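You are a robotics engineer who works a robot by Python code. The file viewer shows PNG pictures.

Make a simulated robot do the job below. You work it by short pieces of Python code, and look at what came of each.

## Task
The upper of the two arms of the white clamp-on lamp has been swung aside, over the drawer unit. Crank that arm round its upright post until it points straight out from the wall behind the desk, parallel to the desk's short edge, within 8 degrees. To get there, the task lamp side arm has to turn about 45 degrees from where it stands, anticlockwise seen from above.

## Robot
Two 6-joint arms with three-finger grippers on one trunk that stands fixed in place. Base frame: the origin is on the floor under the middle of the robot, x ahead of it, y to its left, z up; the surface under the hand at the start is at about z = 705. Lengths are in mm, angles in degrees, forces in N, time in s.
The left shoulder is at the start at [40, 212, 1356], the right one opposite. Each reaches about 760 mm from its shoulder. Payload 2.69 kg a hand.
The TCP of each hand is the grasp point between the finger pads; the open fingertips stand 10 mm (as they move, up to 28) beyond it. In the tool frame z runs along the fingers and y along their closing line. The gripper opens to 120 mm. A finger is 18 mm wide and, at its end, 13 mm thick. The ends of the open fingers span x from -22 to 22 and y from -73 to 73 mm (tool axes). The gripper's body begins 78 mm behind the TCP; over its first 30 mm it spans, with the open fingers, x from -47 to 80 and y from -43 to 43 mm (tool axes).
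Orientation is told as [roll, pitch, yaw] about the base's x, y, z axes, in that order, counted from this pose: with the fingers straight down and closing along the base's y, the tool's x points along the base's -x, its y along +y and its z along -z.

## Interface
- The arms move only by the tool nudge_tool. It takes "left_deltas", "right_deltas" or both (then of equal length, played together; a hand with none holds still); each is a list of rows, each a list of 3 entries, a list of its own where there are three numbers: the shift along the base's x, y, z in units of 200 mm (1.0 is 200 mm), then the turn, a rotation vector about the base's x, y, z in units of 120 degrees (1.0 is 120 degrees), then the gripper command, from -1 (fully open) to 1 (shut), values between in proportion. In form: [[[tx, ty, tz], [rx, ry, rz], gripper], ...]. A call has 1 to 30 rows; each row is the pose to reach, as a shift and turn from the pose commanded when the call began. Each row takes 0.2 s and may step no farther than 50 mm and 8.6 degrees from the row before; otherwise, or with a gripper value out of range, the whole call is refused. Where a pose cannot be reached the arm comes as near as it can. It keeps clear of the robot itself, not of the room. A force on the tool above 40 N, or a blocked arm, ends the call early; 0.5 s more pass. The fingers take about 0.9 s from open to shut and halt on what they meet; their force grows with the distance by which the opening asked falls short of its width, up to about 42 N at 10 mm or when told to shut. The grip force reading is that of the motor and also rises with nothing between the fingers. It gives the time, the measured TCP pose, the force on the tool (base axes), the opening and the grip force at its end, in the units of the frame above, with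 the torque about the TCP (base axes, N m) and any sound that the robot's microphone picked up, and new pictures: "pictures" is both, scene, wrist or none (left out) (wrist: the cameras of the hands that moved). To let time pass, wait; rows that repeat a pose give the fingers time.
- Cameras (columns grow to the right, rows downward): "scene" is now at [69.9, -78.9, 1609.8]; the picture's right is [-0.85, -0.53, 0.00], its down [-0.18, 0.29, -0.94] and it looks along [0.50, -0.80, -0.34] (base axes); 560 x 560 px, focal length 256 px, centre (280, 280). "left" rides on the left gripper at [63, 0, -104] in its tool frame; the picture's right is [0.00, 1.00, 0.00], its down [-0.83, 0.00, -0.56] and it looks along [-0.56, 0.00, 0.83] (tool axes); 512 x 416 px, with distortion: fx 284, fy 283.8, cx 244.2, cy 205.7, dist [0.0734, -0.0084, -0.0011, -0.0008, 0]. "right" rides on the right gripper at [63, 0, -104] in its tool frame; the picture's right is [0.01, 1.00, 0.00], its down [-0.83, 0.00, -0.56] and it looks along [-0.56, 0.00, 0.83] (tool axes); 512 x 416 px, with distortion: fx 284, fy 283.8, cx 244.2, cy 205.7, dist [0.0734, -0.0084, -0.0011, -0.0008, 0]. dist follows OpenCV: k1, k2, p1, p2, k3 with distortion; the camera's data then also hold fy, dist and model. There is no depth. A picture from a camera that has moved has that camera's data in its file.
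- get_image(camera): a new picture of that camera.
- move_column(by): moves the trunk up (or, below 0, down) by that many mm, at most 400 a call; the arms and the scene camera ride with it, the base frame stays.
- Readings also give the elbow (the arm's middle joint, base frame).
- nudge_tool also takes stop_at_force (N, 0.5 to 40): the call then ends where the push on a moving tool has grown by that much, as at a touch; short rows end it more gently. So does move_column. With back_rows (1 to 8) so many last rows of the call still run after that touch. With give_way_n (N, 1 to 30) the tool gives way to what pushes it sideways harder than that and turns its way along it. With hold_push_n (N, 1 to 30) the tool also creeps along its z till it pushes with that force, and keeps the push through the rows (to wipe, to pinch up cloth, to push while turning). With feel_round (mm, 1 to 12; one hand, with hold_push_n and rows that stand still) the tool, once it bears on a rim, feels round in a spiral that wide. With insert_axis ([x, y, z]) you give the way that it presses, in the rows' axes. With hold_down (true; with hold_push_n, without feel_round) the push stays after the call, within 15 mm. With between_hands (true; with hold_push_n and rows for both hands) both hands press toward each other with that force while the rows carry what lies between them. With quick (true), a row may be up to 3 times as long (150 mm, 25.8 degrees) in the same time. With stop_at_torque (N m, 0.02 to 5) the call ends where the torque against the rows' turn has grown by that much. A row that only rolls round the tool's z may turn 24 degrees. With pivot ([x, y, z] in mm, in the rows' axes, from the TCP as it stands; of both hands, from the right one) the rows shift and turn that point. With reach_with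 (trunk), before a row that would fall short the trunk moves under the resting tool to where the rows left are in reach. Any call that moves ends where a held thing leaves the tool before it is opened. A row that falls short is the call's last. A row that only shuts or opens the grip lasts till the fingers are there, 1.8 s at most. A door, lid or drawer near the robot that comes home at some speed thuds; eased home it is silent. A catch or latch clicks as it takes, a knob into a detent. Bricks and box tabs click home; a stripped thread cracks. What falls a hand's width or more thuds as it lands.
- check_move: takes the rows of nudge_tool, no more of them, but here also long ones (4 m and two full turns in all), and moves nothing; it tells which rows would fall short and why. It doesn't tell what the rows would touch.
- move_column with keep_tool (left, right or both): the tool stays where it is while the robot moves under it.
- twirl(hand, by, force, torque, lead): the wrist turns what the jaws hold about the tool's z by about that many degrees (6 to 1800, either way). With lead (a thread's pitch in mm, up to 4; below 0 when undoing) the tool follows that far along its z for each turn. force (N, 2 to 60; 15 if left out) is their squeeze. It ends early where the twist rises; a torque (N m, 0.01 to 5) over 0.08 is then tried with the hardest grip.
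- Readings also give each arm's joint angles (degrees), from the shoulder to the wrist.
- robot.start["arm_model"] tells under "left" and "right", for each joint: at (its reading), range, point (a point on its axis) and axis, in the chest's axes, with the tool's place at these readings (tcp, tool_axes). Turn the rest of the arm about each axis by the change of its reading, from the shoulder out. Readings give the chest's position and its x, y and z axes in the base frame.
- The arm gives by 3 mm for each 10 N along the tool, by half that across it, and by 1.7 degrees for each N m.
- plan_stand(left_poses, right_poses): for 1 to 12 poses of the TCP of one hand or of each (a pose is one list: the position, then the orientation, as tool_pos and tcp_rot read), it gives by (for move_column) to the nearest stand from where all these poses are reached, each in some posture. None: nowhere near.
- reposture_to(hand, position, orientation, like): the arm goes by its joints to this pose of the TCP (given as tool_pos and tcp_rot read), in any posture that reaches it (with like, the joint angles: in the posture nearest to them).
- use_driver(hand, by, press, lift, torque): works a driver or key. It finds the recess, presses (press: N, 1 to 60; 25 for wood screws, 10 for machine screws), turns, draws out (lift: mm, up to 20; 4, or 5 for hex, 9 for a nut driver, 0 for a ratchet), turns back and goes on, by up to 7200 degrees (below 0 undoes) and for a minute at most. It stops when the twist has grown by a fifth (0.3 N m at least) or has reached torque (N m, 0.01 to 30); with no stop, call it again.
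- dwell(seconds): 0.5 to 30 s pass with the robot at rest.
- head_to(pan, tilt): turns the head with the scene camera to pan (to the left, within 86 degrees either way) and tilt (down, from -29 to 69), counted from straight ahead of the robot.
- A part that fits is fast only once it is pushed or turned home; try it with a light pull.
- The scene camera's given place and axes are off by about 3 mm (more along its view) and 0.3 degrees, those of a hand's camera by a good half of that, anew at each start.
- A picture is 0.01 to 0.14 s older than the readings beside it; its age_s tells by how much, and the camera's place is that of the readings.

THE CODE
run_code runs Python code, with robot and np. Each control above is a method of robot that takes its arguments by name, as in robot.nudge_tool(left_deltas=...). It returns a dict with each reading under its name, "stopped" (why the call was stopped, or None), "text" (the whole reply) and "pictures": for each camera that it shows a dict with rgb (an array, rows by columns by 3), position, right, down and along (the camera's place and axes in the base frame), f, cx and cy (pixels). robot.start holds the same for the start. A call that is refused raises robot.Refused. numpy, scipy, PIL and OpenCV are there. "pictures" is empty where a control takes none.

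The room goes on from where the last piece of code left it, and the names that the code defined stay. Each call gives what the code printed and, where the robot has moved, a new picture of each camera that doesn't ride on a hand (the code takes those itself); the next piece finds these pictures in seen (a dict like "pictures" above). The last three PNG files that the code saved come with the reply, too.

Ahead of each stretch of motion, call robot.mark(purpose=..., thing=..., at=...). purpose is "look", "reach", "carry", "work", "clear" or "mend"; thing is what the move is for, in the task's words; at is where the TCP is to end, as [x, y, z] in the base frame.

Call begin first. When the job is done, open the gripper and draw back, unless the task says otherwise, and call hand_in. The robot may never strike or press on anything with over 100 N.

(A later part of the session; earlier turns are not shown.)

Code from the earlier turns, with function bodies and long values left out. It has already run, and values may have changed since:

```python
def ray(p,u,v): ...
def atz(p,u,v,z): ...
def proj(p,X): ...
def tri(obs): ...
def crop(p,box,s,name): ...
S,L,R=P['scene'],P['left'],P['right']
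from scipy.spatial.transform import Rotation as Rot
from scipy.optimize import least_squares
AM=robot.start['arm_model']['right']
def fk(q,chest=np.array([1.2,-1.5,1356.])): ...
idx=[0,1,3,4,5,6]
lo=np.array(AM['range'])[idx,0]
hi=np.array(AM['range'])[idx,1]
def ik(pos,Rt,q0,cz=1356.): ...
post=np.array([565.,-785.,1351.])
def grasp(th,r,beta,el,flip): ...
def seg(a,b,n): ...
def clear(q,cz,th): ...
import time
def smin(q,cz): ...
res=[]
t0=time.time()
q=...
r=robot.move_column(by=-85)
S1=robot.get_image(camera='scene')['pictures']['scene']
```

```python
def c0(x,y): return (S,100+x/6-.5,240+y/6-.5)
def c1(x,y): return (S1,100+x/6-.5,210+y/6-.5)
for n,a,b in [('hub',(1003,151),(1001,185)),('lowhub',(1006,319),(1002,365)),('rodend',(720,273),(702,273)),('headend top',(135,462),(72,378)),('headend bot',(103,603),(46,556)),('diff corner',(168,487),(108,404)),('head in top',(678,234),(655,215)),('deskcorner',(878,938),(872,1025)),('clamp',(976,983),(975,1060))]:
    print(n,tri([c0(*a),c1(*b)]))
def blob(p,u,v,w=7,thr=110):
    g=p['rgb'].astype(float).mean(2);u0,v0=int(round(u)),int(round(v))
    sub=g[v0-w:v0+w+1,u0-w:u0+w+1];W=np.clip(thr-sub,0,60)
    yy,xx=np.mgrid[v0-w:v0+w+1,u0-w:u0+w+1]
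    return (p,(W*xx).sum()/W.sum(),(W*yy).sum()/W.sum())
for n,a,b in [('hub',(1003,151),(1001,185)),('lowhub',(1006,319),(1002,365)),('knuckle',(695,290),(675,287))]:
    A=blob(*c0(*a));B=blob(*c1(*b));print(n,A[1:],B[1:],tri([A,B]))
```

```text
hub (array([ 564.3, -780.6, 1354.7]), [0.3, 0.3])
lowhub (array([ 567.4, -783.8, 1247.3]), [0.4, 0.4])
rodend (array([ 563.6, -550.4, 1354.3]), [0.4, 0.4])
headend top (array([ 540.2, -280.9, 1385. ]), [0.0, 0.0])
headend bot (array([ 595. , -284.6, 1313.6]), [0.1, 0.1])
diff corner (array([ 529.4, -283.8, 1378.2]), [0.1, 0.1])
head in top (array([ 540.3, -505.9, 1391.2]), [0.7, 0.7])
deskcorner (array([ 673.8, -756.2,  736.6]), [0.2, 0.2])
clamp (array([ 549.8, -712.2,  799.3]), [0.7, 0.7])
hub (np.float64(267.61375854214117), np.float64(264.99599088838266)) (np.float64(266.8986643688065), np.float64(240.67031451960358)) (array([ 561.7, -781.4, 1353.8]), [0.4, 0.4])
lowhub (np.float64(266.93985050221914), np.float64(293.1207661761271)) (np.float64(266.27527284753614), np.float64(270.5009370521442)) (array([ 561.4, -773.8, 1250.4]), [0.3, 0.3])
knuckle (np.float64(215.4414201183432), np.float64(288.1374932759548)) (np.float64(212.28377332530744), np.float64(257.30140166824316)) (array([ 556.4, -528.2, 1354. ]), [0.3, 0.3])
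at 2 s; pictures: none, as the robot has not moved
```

```python
post=np.array([564.,-782.,1353.]);TH0=90.3
st=r; chest=np.array(st['chest position']);cz=chest[2]
R0=np.diag([-1.,1,-1])
def rot_of(rpy): return Rot.from_euler('xyz',rpy,degrees=True).as_matrix()@R0
def lamp_pts(th):
    t=np.radians(th);e=np.array([np.cos(t),np.sin(t),0]);p=np.array([np.sin(t),-np.cos(t),0]);w=-.6*p+np.array([0,0,.8])
    head=np.array([post+a*e+b*w for a in np.linspace(262,505,20) for b in np.linspace(-40,40,7)])
    rod=seg(post,post+260*e,20)
    low=np.r_[seg(post,post-[0,0,590],30),seg(np.array([564,-782,1247.]),np.array([287,-878,1247.]),20)]
    lh=seg(np.array([287,-878,1225.]),np.array([-182,-999,1225.]),30)
    return head,rod,np.r_[low,lh,lh+[-12,42,0]]
def boxd(l,a,b): return np.min(np.linalg.norm(np.maximum(np.maximum(np.array(a)-l,l-np.array(b)),0),axis=1))
def clr(q,th,op=120):
    p,Rm,pts=fk(q,chest);out=[]
    arm=np.r_[seg(pts[1],pts[3],10),seg(pts[3],pts[5],10)]
    for B in lamp_pts(th):
        l=(B-p)@Rm
        out+= [np.min(np.linalg.norm(arm[:,None]-B[None],axis=2))-60-10, boxd(l,[-47,-45,-190],[90,45,-78])-10, boxd(l,[-22,-op/2-20,-78],[22,op/2+20,28])-10]
    return np.round(out).astype(int)
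GR,BE,EL=185,30,56
G,RG=grasp(TH0,GR,BE,EL,-1)
pre=G-65*RG[:,2]
qs=np.array(st['right_joint angles'])
qp,er=ik(pre,RG,[50,35,0,55,55,35,-100.],cz);print(pre,qp,er)
prev=None;tot=0
for s in np.linspace(0,1,13):
    q=qs+s*(qp-qs);p,Rm,_=fk(q,chest)
    if prev is not None: tot+=np.degrees(Rot.from_matrix(Rm@prev.T).magnitude())
    prev=Rm
    print(round(s,2),p,q,clr(q,TH0,120-60*s))
print(tot)
```

```text
[ 531.4 -564.7 1306.3] [  35.3   36.9    0.    69.7   68.4   38.6 -109.2] 2.816648406387365e-13
0.0 [ 552.9 -212.7 1052.1] [  69.9    0.     0.    45.3    0.  -115.2    0. ] [ 17  71 181 250 277 310 499 514 479]
0.08 [ 595.4 -223.6 1040.1] [  67.     3.1    0.    47.3    5.7 -102.4   -9.1] [ 15  80 193 231 264 314 474 487 464]
0.17 [ 634.7 -237.4 1039.6] [ 64.1   6.2   0.   49.4  11.4 -89.6 -18.2] [ 23  82 196 214 251 312 449 453 450]
0.25 [ 668.6 -255.6 1049.8] [ 61.2   9.2   0.   51.4  17.1 -76.7 -27.3] [ 40  81 193 200 237 302 426 422 435]
0.33 [ 695.  -278.8 1069.4] [ 58.4  12.3   0.   53.4  22.8 -63.9 -36.4] [ 57  77 181 189 219 281 403 392 419]
0.42 [ 712.  -307.3 1096.6] [ 55.5  15.4   0.   55.5  28.5 -51.1 -45.5] [ 73  75 159 180 201 251 382 363 397]
0.5 [ 718.3 -340.3 1129.1] [ 52.6  18.5   0.   57.5  34.2 -38.3 -54.6] [ 88  78 131 175 186 215 362 334 371]
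0.58 [ 713.  -377.  1164.5] [ 49.7  21.5   0.   59.6  39.9 -25.5 -63.7] [104  76  99 172 175 176 345 305 342]
0.67 [ 696.  -416.  1200.4] [ 46.8  24.6   0.   61.6  45.6 -12.6 -72.8] [118  61  68 172 150 137 329 272 311]
0.75 [ 667.8 -455.6 1234.5] [ 43.9  27.7   0.   63.6  51.3   0.2 -81.9] [132  44  40 174 116  98 315 236 278]
0.83 [ 629.7 -494.4 1264.5] [ 41.   30.8   0.   65.7  57.   13.  -91. ] [144  51   2 177  92  48 303 208 235]
0.92 [ 583.2 -530.9 1288.9] [  38.1   33.9    0.    67.7   62.7   25.8 -100.1] [156  68  -8 182  92  -5 294 197 199]
1.0 [ 530.6 -563.8 1306.3] [  35.3   36.9    0.    69.7   68.4   38.6 -109.2] [168  78  28 187  98  12 287 179 175]
172.92850422394085
at 2 s; pictures: none, as the robot has not moved
```

```python
def mkpath(back,endback=70):
    qp,_=ik(G-endback*RG[:,2],RG,[50,35,0,55,55,35,-100.],cz)
    qc,er=ik(G-back*RG[:,2],RG,qp,cz)
    ss=np.linspace(0,1,201)[:,None]
    return (1-ss)**2*qs+2*ss*(1-ss)*qc+ss**2*qp
for back in [130,170]:
    Q=mkpath(back);print(back)
    for i in range(0,201,20):
        print(i,fk(Q[i],chest)[0],Q[i],clr(Q[i],TH0,max(60,120-90*i/200)))
def resample(Q,n):
    F=[fk(q,chest)[:2] for q in Q]
    d=[0]+[max(np.linalg.norm(b[0]-a[0])/50,np.degrees(Rot.from_matrix(b[1]@a[1].T).magnitude())/8.6) for a,b in zip(F[:-1],F[1:])]
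    c=np.cumsum(d);print('min rows',c[-1])
    w=np.ones(n);w[:2]=[.4,.8];w[-3:]=[.85,.6,.3];t=np.cumsum(w)/w.sum()*c[-1]
    return np.array([np.interp(t,c,Q[:,j]) for j in range(7)]).T
def rows_from(p0,Rm0,poses,grips):
    return [[((p-p0)/200).tolist(),(np.degrees(Rot.from_matrix(Rm@Rm0.T).as_rotvec())/120).tolist(),float(g)] for (p,Rm),g in zip(poses,grips)]
Qr=resample(mkpath(150),28)
p0,Rm0,_=fk(qs,chest)
poses=[fk(q,chest)[:2] for q in Qr]
grips=np.clip(np.linspace(-1,.5,28),-1,0)
rows=rows_from(p0,Rm0,poses,grips)
print(np.min([clr(q,TH0,60-60*g) for q,g in zip(Qr,grips)],0))
print(np.array([np.linalg.norm(x[1])*120 for x in rows]))
print(robot.check_move(right_deltas=rows)['text'])
```

```text
130
0 [ 552.9 -212.7 1052.1] [  69.9    0.     0.    45.3    0.  -115.2    0. ] [ 17  71 181 250 277 310 499 514 479]
20 [ 644.1 -236.6 1031.5] [ 61.    6.8   0.   51.9  13.8 -84.7 -21.6] [ 40  92 206 217 256 320 445 446 449]
40 [ 696.5 -277.6 1063. ] [ 53.4  12.9   0.   57.7  26.  -57.6 -40.9] [ 83  94 185 204 229 285 403 388 418]
60 [ 707.6 -331.2 1116.3] [ 46.9  18.3   0.   62.5  36.8 -33.8 -57.8] [118 103 137 201 209 225 371 340 376]
80 [ 687.3 -387.1 1169.9] [ 41.5  23.    0.   66.4  46.  -13.4 -72.3] [144  88  93 204 185 169 348 295 333]
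100 [ 650.4 -437.8 1213.6] [ 37.4  27.    0.   69.4  53.7   3.7 -84.5] [163  72  54 208 144 116 332 251 292]
120 [ 609.2 -479.8 1245.3] [ 34.4  30.4   0.   71.5  59.8  17.5 -94.3] [175  81   9 211 124  57 321 225 247]
140 [ 572.5 -512.2 1266.9] [  32.6   33.     0.    72.7   64.4   27.9 -101.7] [182  92   6 211 121  18 312 216 219]
160 [ 545.2 -535.8 1282. ] [  31.9   35.     0.    72.9   67.5   35.  -106.8] [183  94  13 208 120  23 305 201 203]
180 [ 530.1 -551.8 1293.3] [  32.5   36.3    0.    72.3   69.1   38.7 -109.5] [180  90  22 202 113  23 297 190 188]
200 [ 528.1 -561.3 1302.7] [  34.2   36.9    0.    70.8   69.1   39.2 -109.8] [172  82  28 192 103  17 290 182 178]
170
0 [ 552.9 -212.7 1052.1] [  69.9    0.     0.    45.3    0.  -115.2    0. ] [ 17  71 181 250 277 310 499 514 479]
20 [ 643.4 -233.7 1025.2] [ 59.9   6.5   0.   52.8  13.6 -84.  -21.8] [ 47  98 212 223 263 327 448 449 452]
40 [ 693.6 -271.9 1052.7] [ 51.3  12.3   0.   59.1  25.7 -56.4 -41.1] [ 96 105 193 216 240 295 409 393 424]
60 [ 702.  -323.  1103.5] [ 44.1  17.5   0.   64.4  36.4 -32.2 -58.1] [134 118 147 218 226 238 379 348 383]
80 [ 679.9 -377.1 1155.7] [ 38.4  22.1   0.   68.6  45.5 -11.5 -72.6] [162 102 107 224 202 185 359 304 342]
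100 [ 642.2 -426.9 1198.9] [ 34.1  26.1   0.   71.7  53.2   5.7 -84.8] [181  89  64 229 163 130 344 261 301]
120 [ 601.5 -469.1 1230.9] [ 31.3  29.5   0.   73.7  59.4  19.4 -94.6] [192  97  18 230 144  69 333 236 257]
140 [ 566.2 -502.7 1254.2] [  29.9   32.3    0.    74.6   64.    29.6 -102. ] [196 106  20 228 138  35 322 226 229]
160 [ 540.9 -528.4 1272.2] [  29.9   34.4    0.    74.4   67.2   36.3 -107. ] [194 105  22 220 133  33 313 209 211]
180 [ 527.9 -547.6 1287.7] [  31.3   36.     0.    73.1   68.9   39.5 -109.6] [185  96  23 208 120  29 302 194 193]
200 [ 528.1 -561.3 1302.7] [  34.2   36.9    0.    70.8   69.1   39.2 -109.8] [172  82  28 192 103  17 290 182 178]
min rows 20.60090847966095
[ 17  74   9 192 103  17 290 182 178]
[  2.7   8.2  15.   21.8  28.5  35.3  41.9  48.4  54.9  61.3  67.5  73.6
  79.5  85.3  90.8  96.2 101.3 106.2 110.9 115.3 119.4 123.1 126.6 129.7
 132.5 134.6 135.8 136. ]
every row is in reach
at 2 s; pictures: scene
```

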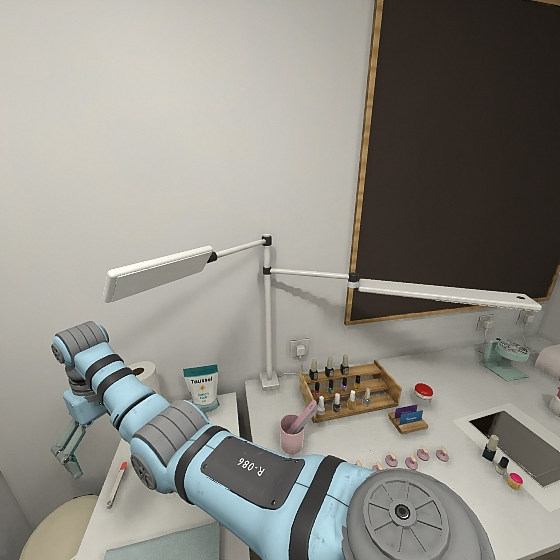

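```python
Qr=resample(mkpath(230,72),27)
poses=[fk(q,chest)[:2] for q in Qr]
grips=np.clip(np.linspace(-1,.6,27),-1,0)
rows=rows_from(p0,Rm0,poses,grips)
c=np.min([clr(q,TH0,60-60*g) for q,g in zip(Qr,grips)],0);print(c, min(p[2] for p,_ in poses))
ck=robot.check_move(right_deltas=rows)['text'];print(ck)
if c[2]>=22 and 'every row' in ck:
    robot.mark(purpose='reach',thing='upper arm of the lamp',at=G.tolist())
    r=robot.nudge_tool(right_deltas=rows,pictures='both')
    print(r['text']);print(Qr[-1],poses[-1][0])
    W1=r['pictures']['right'];S2=r['pictures']['scene']
    crop(W1,(0,0,512,416),2,'w.png')
```

```text
min rows 20.979067029311146
[ 18  75  26 194 105  18 291 183 179] 1015.0330295638059
every row is in reach
clock: 7.4
left_tool_pos: [551.3, 212.2, 1208.5]
left_tcp_rot: [0.0, -0.1, 0.1]
left_force: [-0.3, 0.4, -0.6]
left_torque: [0.02, 0.03, 0.0]
left_grip_width: 120.1
left_grasp_force: 0.1
left_joint angles: [101.0, 0.0, 0.0, 13.9, 0.0, -114.8, 0.0]
left_elbow: [322.0, 213.8, 1353.5]
right_tool_pos: [527.1, -559.5, 1300.3]
right_tcp_rot: [-141.8, -24.5, 72.4]
right_force: [0.4, 0.6, -0.3]
right_torque: [-0.02, 0.01, -0.05]
right_grip_width: 60.1
right_grasp_force: 0.0
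right_joint angles: [33.2, 37.0, 0.0, 71.7, 69.9, 39.4, -110.4]
right_elbow: [190.8, -388.3, 1089.4]
right joints allow a turn about the tool's z of: [280.0, -60.0]
trunk travel left (down, up): [-398.0, 99.0]
chest position: [0.7, -0.8, 1270.4]
chest axes: [[1.0, 0.0, -0.0002], [0.0, 1.0, 0.0002], [0.0002, -0.0002, 1.0]]
head pan, tilt: [-57.9, 20.0]
[  33.8   36.9    0.    71.2   69.4   39.4 -110. ] [ 527.2 -560.3 1301.3]
at 7 s; pictures: scene, w.png
```

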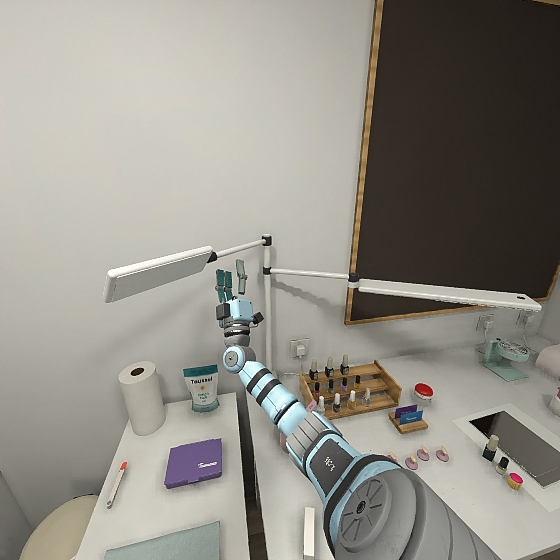

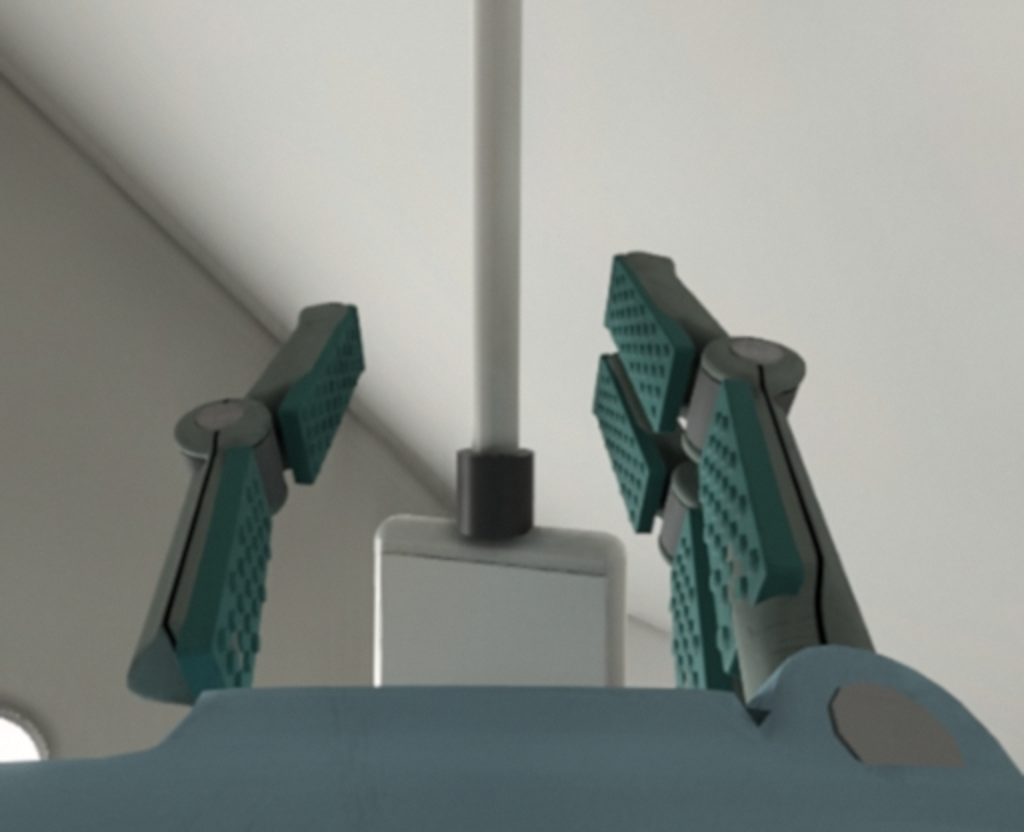

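```python
print('rodend',tri([c0(720,273),c1(702,273),(W1,247.8,227)]))
print('knuckle',tri([c0(695,286),c1(677,282),(W1,247.6,246)]))
for rr in [100,185,232,262]:
    print(rr,proj(W1,grasp(TH0,rr,BE,EL,-1)[0]))
def plane(p,a,b):
    o,d1=ray(p,*a);_,d2=ray(p,*b);n=np.cross(d1,d2);n/=np.linalg.norm(n);return n,n@o
pl=[plane(W1,(249,2),(247.8,220)),plane(S,c0(1003,151)[1:],c0(720,273)[1:]),plane(S1,c1(1001,185)[1:],c1(702,273)[1:])]
for y in [-782,-700,-597,-550]:
    A=np.array([[n[0],n[2]] for n,d in pl]);b=np.array([d-n[1]*y for n,d in pl]);x=np.linalg.lstsq(A,b,rcond=None)[0];print(y,x,A@x-b)
print('dia',22.5/284*((G-W1['position'])@W1['along']))
Rn=rot_of(r['right_tcp_rot']);print(np.degrees(Rot.from_matrix(Rn@RG.T).as_rotvec()))
```

```text
rodend (array([ 559.1, -540.7, 1354.9]), [5.2, 3.9, 9.1])
knuckle (array([ 559.6, -527.1, 1353.8]), [3.9, 3.5, 7.4])
100 [245.2 -16. ]
185 [244.9 129.7]
232 [244.8 202.6]
262 [244.6 247.7]
-782 [ 567.5 1353.4] [ 0.   0.1 -0.2]
-700 [ 566.8 1353.4] [ 0.   0.2 -0.2]
-597 [ 565.9 1353.4] [ 0.   0.2 -0.3]
-550 [ 565.5 1353.4] [ 0.   0.3 -0.3]
dia 14.564649053213458
[0.1 0.2 0.1]
at 7 s; pictures: none, as the robot has not moved
```

```python
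pn=np.array(r['right_tool_pos'])
for u,v in [(355,307),(365,370),(310,483),(297,405)]:
    o,d=ray(W1,u/2,v/2);o=(o-pn)@Rn;d=d@Rn;print(o+d*(-30-o[1])/d[1])
post=np.array([567.5,-785.5,1353.4]);TH0=90.5;GR=188
def gp(th,back=6):
    g,Rm=grasp(th,GR,BE,EL,-1);return g-back*Rm[:,2],Rm
G,RG=gp(TH0)
fr=[.12,.35,.6,.8,.94,1,1]
dR=Rot.from_matrix(RG@Rn.T).as_rotvec()
poses=[(pn+f*(G-pn),Rot.from_rotvec(dR*f).as_matrix()@Rn) for f in fr]
rows=rows_from(pn,Rn,poses,[0,.08,.16,.25,.33,.42,.88])
robot.mark(purpose='reach',thing='upper arm of the lamp',at=G.tolist())
r=robot.nudge_tool(right_deltas=rows,pictures='both')
print(r['text'],G)
W2=r['pictures']['right'];crop(W2,(0,0,512,416),2,'w.png');crop(r['pictures']['scene'],(100,190,300,370),5,'a.png')
```

```text
[ 11.4 -30.   11.3]
[ -5.2 -30.   12.5]
[ -0.1 -30.  -34.1]
[ 14.2 -30.  -32.5]
clock: 10.4
left_tool_pos: [551.9, 210.3, 1208.2]
left_tcp_rot: [0.1, 0.0, 0.1]
left_force: [-0.3, 0.5, 0.3]
left_torque: [-0.01, 0.0, -0.04]
left_grip_width: 120.1
left_grasp_force: 0.1
left_joint angles: [101.1, 0.0, 0.0, 13.7, 0.0, -114.7, 0.0]
left_elbow: [322.0, 212.5, 1357.5]
right_tool_pos: [563.9, -595.3, 1346.8]
right_tcp_rot: [-142.4, -24.7, 72.6]
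right_force: [-0.2, 0.0, -1.5]
right_torque: [0.3, 0.05, 0.03]
right_grip_width: 15.2
right_grasp_force: 31.7
right_joint angles: [51.1, 35.9, 0.0, 51.8, 51.7, 34.8, -94.8]
right_elbow: [240.4, -384.3, 1141.7]
right joints allow a turn about the tool's z of: [260.0, -70.0]
trunk travel left (down, up): [-398.0, 99.0]
chest position: [0.9, -1.4, 1271.2]
chest axes: [[1.0, -0.0001, -0.0009], [0.0001, 1.0, 0.0013], [0.0009, -0.0013, 1.0]]
head pan, tilt: [-57.9, 20.0] [ 562.9 -594.5 1349.1]
at 10 s; pictures: scene, w.png, a.png
```

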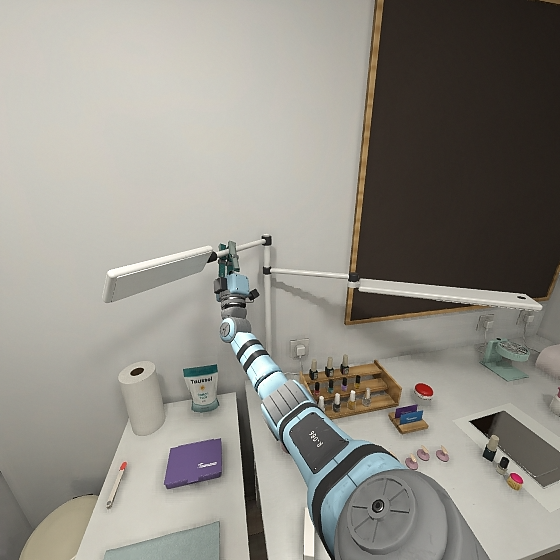

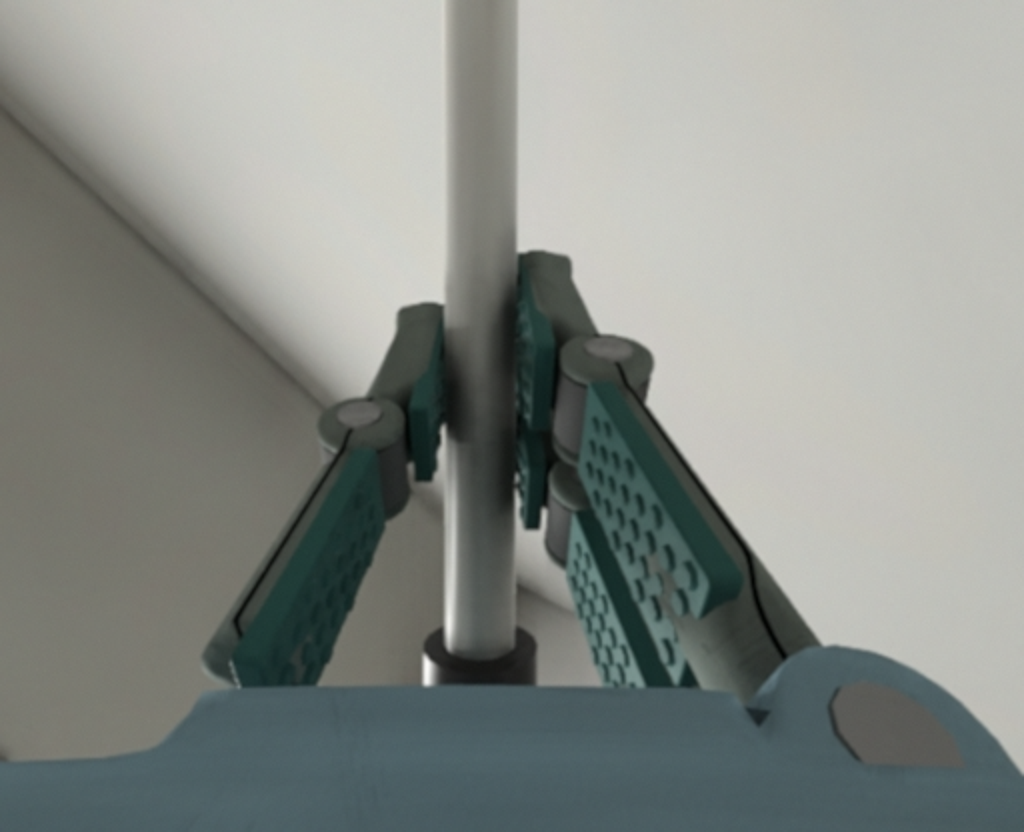

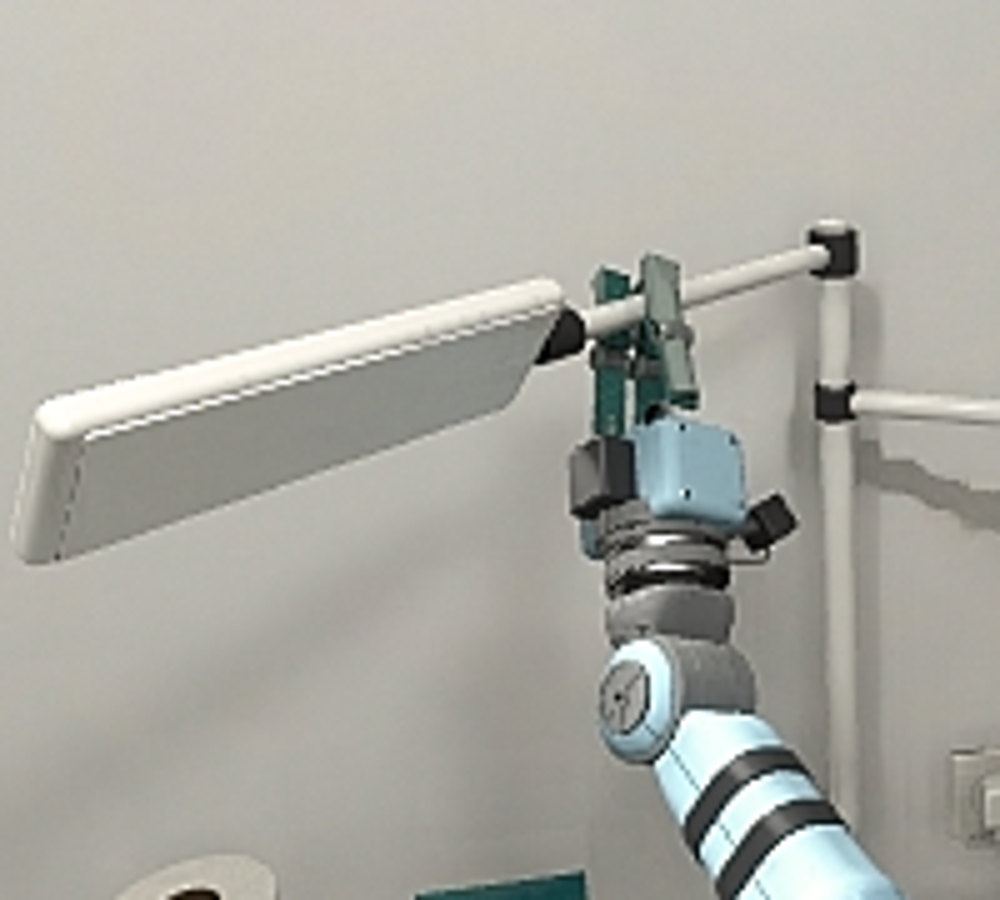

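```python
n=18;w=np.ones(n);w[:2]=[.4,.8];w[-2:]=[.75,.35];fr=np.cumsum(w)/w.sum()
TH1=134.8
poses=[gp(TH0+f*(TH1-TH0)) for f in fr]
rows=rows_from(G,RG,poses,[.88]*n)
ck=robot.check_move(right_deltas=rows)['text'];print(ck)
if 'every row' in ck:
    robot.mark(purpose='work',thing='upper arm of the lamp',at=poses[-1][0].tolist())
    r=robot.nudge_tool(right_deltas=rows,stop_at_force=28,pictures='both')
    print(r['text'],poses[-1][0])
    W3=r['pictures']['right'];S3=r['pictures']['scene'];crop(W3,(0,0,512,416),2,'w.png');crop(S3,(200,200,420,400),5,'a.png')
```

```text
every row is in reach
clock: 16.8
left_tool_pos: [553.6, 211.6, 1208.1]
left_tcp_rot: [0.0, 0.1, 0.1]
left_force: [0.5, 0.2, -0.3]
left_torque: [-0.01, 0.02, 0.01]
left_grip_width: 120.1
left_grasp_force: 0.0
left_joint angles: [100.5, 0.0, 0.0, 14.8, 0.0, -115.3, 0.0]
left_elbow: [321.9, 208.3, 1353.0]
right_tool_pos: [432.9, -649.8, 1347.5]
right_tcp_rot: [-141.7, -24.9, 117.5]
right_force: [6.0, -0.5, -1.9]
right_torque: [0.08, 0.26, 0.43]
right_grip_width: 15.4
right_grasp_force: 32.0
right_joint angles: [18.0, 71.2, 0.0, 52.2, 33.7, 52.2, -6.7]
right_elbow: [94.9, -489.2, 1190.0]
right joints allow a turn about the tool's z of: [180.0, -160.0]
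trunk travel left (down, up): [-398.0, 99.0]
chest position: [2.9, -0.6, 1272.0]
chest axes: [[1.0, 0.0002, -0.0024], [-0.0002, 1.0, 0.0005], [0.0024, -0.0005, 1.0]]
head pan, tilt: [-57.9, 20.0] [ 430.9 -652.  1349.1]
at 17 s; pictures: scene, w.png, a.png
```

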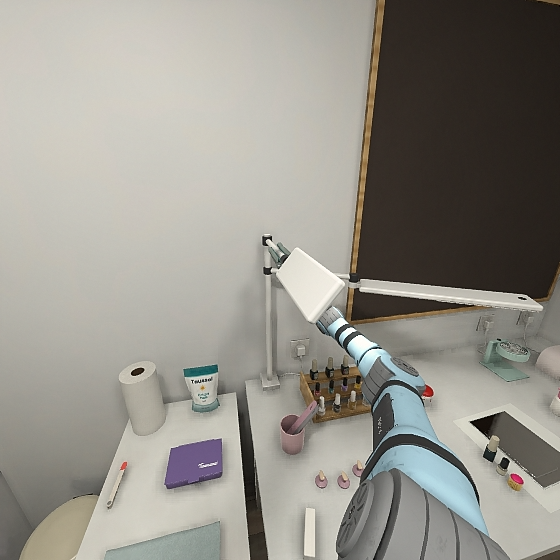

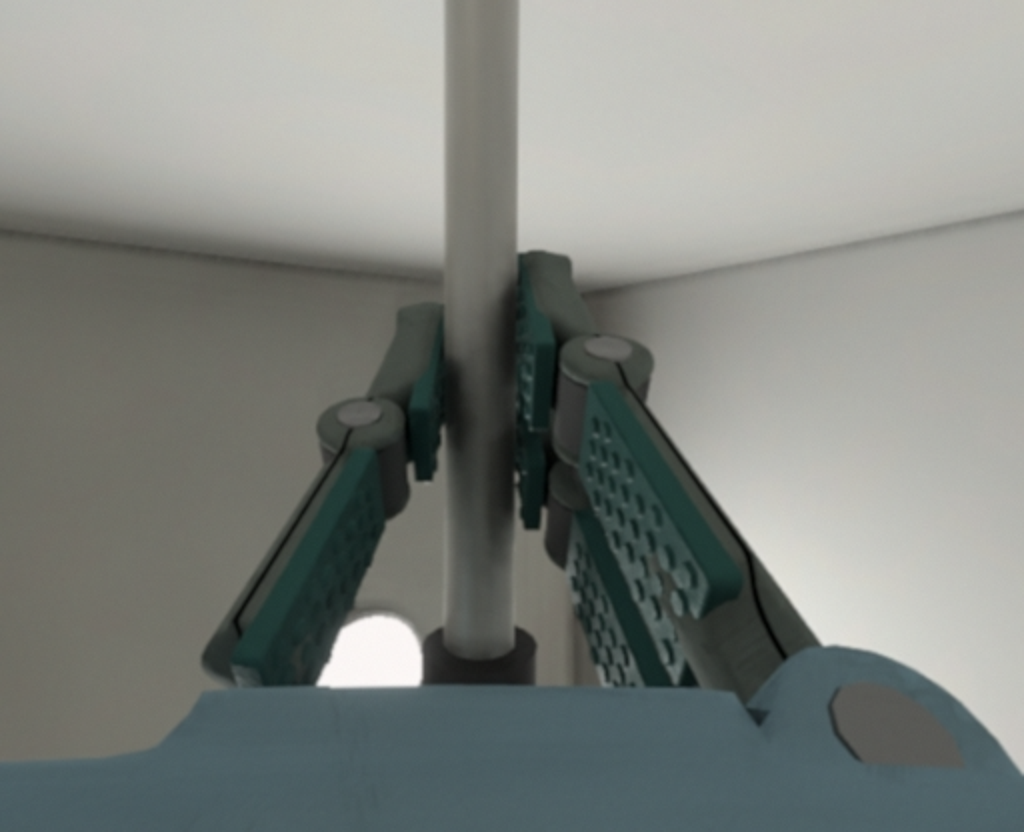

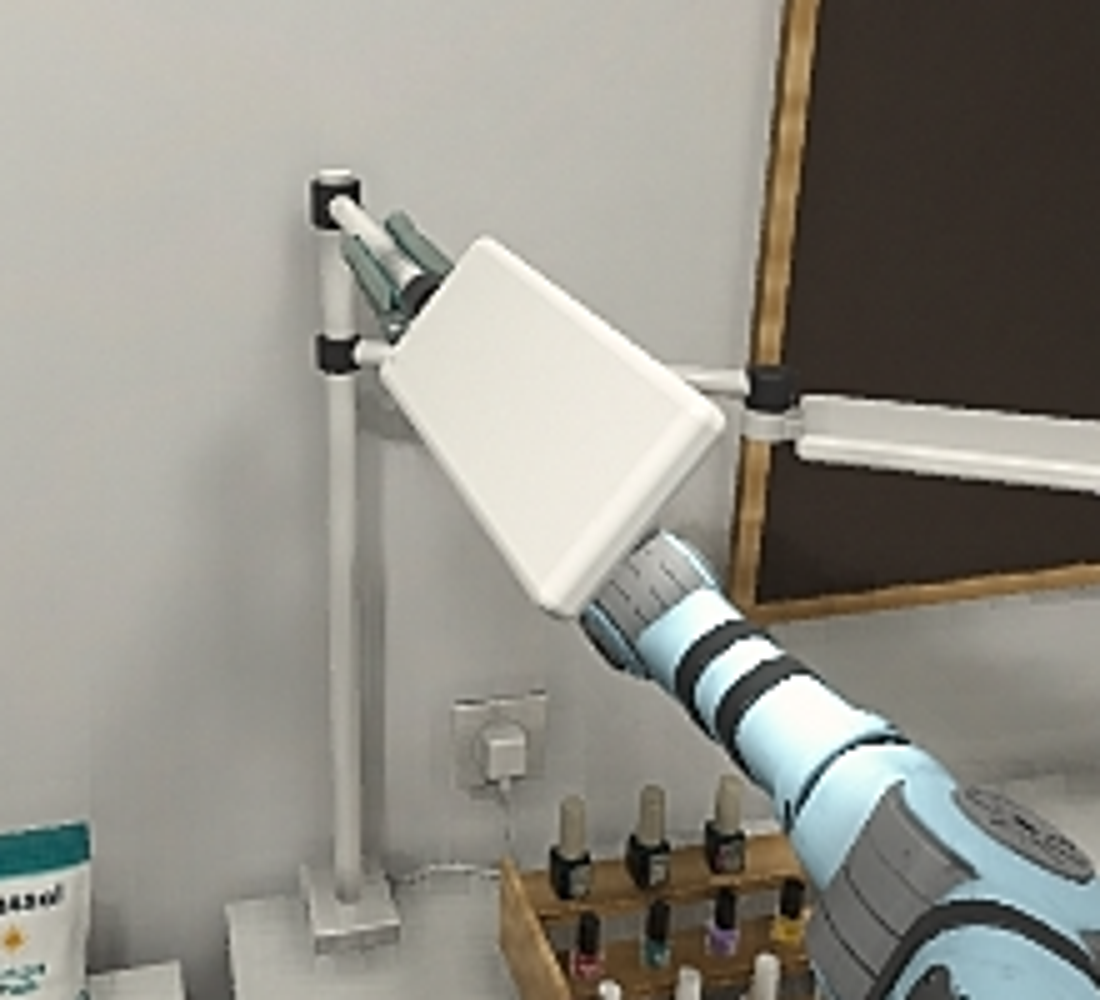

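```python
def az(v): return np.degrees(np.arctan2(v[1],v[0]))
def c3(x,y): return (200+x/5-.5,200+y/5-.5)
h=atz(S3,*c3(336,203),1353.4);k=atz(S3,*c3(422,296),1353.4)
e1=atz(S3,*c3(714,416),1353.4+33);e2=atz(S3,*c3(556,606),1353.4-33)
print(h,k,e1,e2,'rod',az(k-h),'head',az((e1+e2)/2-h))
print('desk short edge',az(atz(S3,267,558,740)-atz(S3,244.8,380.5,740)))
chest=np.array(r['chest position']);cz=chest[2]
G1,RG1=gp(TH1);q=np.array(r['right_joint angles'])
for b,dz in [(0,0),(25,0),(50,0),(70,10),(85,30),(90,55)]:
    q,er=ik(G1-b*RG1[:,2]-[0,0,dz],RG1,q,cz);print(b,q,round(er,1),round(smin(q,cz),3),clr(q,TH1,60),fk(q,chest)[2][3])
```

```text
[ 570.5 -788.2 1353.4] [ 397.5 -616.  1353.4] [ 187.4 -442.5 1386.4] [ 226.1 -418.2 1320.4] rod 135.1409448091892 head 135.47078619204103
desk short edge 134.4024369247552
0 [17.8 71.   0.  52.5 34.7 52.1 -8.2] 0.0 0.085 [112  25  26 129  39 -10 121  84 148] [  98.3 -489.8 1189.8]
25 [  5.4  74.6   0.   55.5  48.3  57.5 -14.5] 0.0 0.078 [121  47  26 153  63 -10 126  86 151] [  77.6 -495.3 1197.4]
50 [ -7.1  78.1   0.   57.7  60.1  64.6 -19.3] 0.0 0.068 [126  69  26 177  88   2 133  88 146] [  62.7 -499.5 1208.8]
70 [-12.3  77.3   0.   57.3  62.6  69.5 -20.4] 0.0 0.073 [131  94  30 205 116  28 146  91 136] [  55.9 -498.5 1203. ]
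85 [-10.   72.2   0.   54.   56.5  71.7 -18.4] 0.0 0.092 [140 124  49 236 146  58 163  99 132] [  54.5 -491.8 1179.2]
90 [ -3.7  66.4   0.   47.9  47.2  73.4 -14.7] 0.0 0.101 [145 149  72 261 170  83 181 110 135] [  62.9 -481.3 1153.3]
at 17 s; pictures: none, as the robot has not moved
```

```python
path=[(0,0,0),(10,0,0),(28,0,0),(50,2,0),(70,12,-.1),(83,30,-.4),(89,50,-.7),(90,65,-1),(90,70,-1)]
poses=[(G1-b*RG1[:,2]-[0,0,dz],RG1) for b,dz,g in path]
q=np.array(r['right_joint angles']);cs=[]
for (p,Rm),(b,dz,g) in zip(poses,path):
    q,er=ik(p,Rm,q,cz);cs.append(clr(q,135.3,60-60*g))
cs=np.array(cs);print(cs)
rows=rows_from(G1,RG1,poses,[g for _,_,g in path])
ck=robot.check_move(right_deltas=rows)['text'];print(ck)
if 'every row' in ck and cs[:,2].min()>15:
    robot.mark(purpose='clear',thing='upper arm of the lamp',at=poses[-1][0].tolist())
    r=robot.nudge_tool(right_deltas=rows,pictures='both')
    print(r['text'])
    W4=r['pictures']['right'];S4=r['pictures']['scene'];crop(W4,(0,0,512,416),2,'w.png');crop(S4,(200,200,420,400),5,'a.png')
```

```text
[[110  24  25 128  38 -10 121  84 148]
 [114  32  25 138  48 -10 122  85 151]
 [119  48  25 155  65 -10 126  86 151]
 [123  69  26 178  88   3 134  89 146]
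 [129  94  30 205 116  28 147  92 134]
 [137 120  47 233 143  55 162  99 124]
 [142 142  66 255 164  76 177 107 119]
 [144 155  79 268 177  90 187 116 114]
 [144 160  83 272 181  94 190 119 115]]
every row is in reach
clock: 20.5
left_tool_pos: [550.7, 211.5, 1209.0]
left_tcp_rot: [0.0, 0.0, 0.1]
left_force: [-0.5, 0.3, -0.5]
left_torque: [0.02, 0.01, 0.02]
left_grip_width: 120.1
left_grasp_force: 0.2
left_joint angles: [100.8, 0.0, 0.0, 14.1, 0.0, -114.8, 0.0]
left_elbow: [324.7, 213.5, 1355.5]
right_tool_pos: [367.9, -651.4, 1214.5]
right_tcp_rot: [-142.3, -24.3, 116.7]
right_force: [0.3, 0.1, -0.8]
right_torque: [0.02, 0.03, 0.01]
right_grip_width: 119.9
right_grasp_force: 0.1
right_joint angles: [1.6, 63.2, 0.0, 42.5, 40.9, 75.1, -11.9]
right_elbow: [70.5, -476.0, 1139.3]
right joints allow a turn about the tool's z of: [180.0, -160.0]
trunk travel left (down, up): [-399.0, 98.0]
chest position: [0.0, -0.3, 1271.5]
chest axes: [[1.0, 0.0, -0.0002], [0.0, 1.0, 0.0002], [0.0002, -0.0002, 1.0]]
head pan, tilt: [-57.9, 20.0]
at 21 s; pictures: scene, w.png, a.png
```

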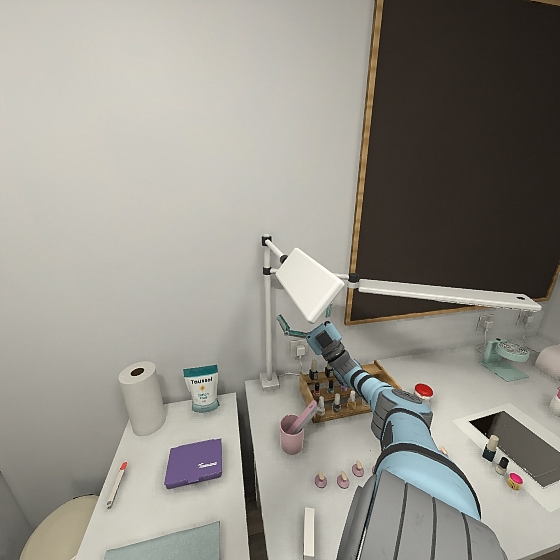

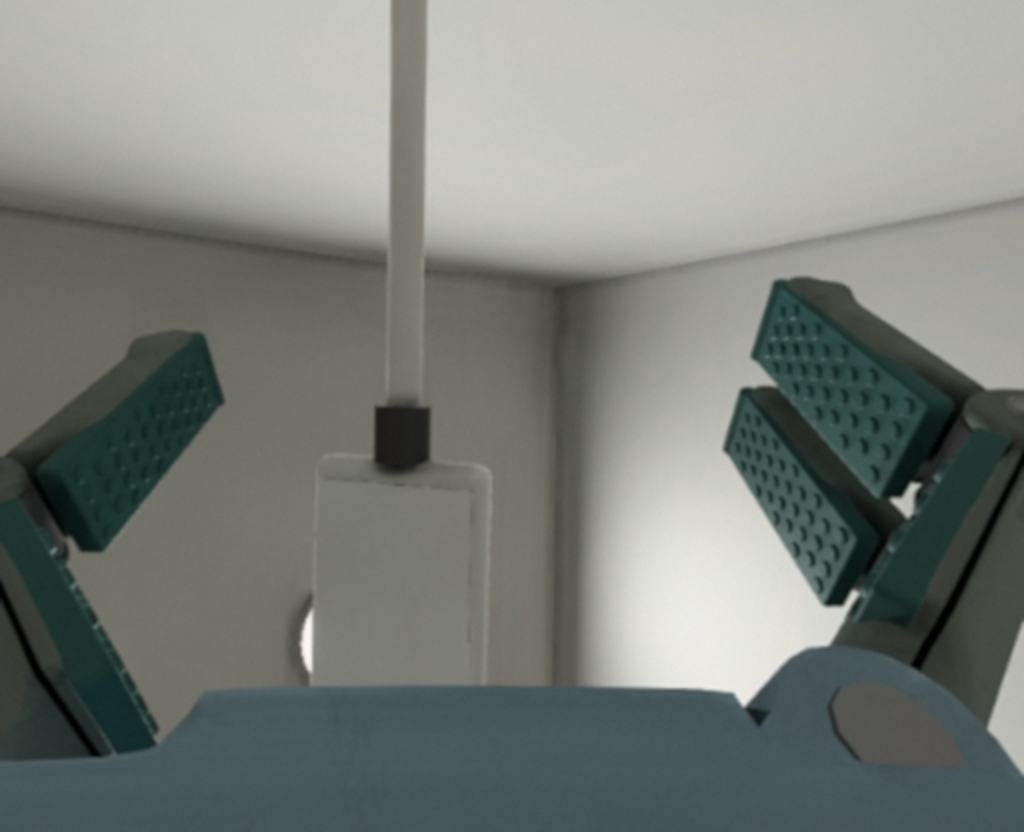

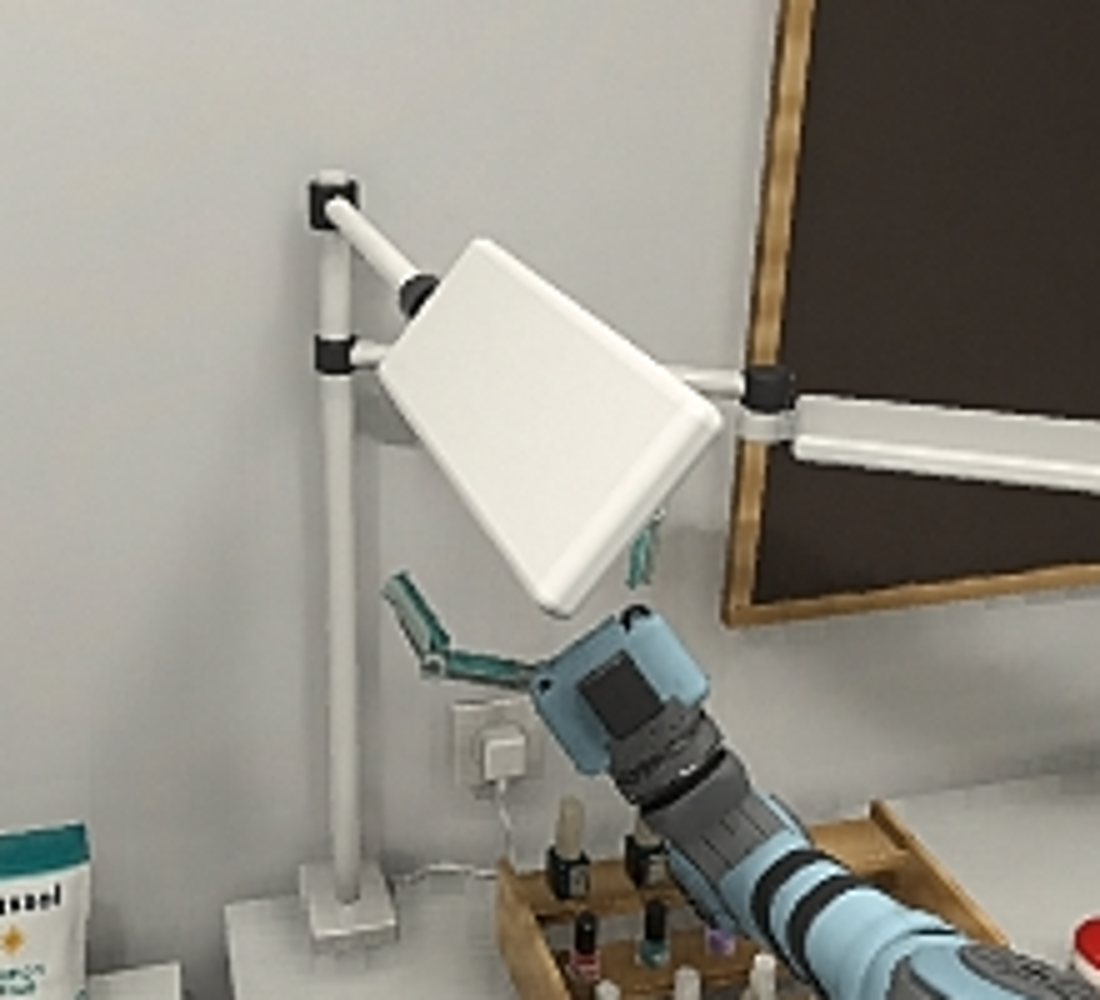

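Request:
hand_in()

```text
Handed in.
```

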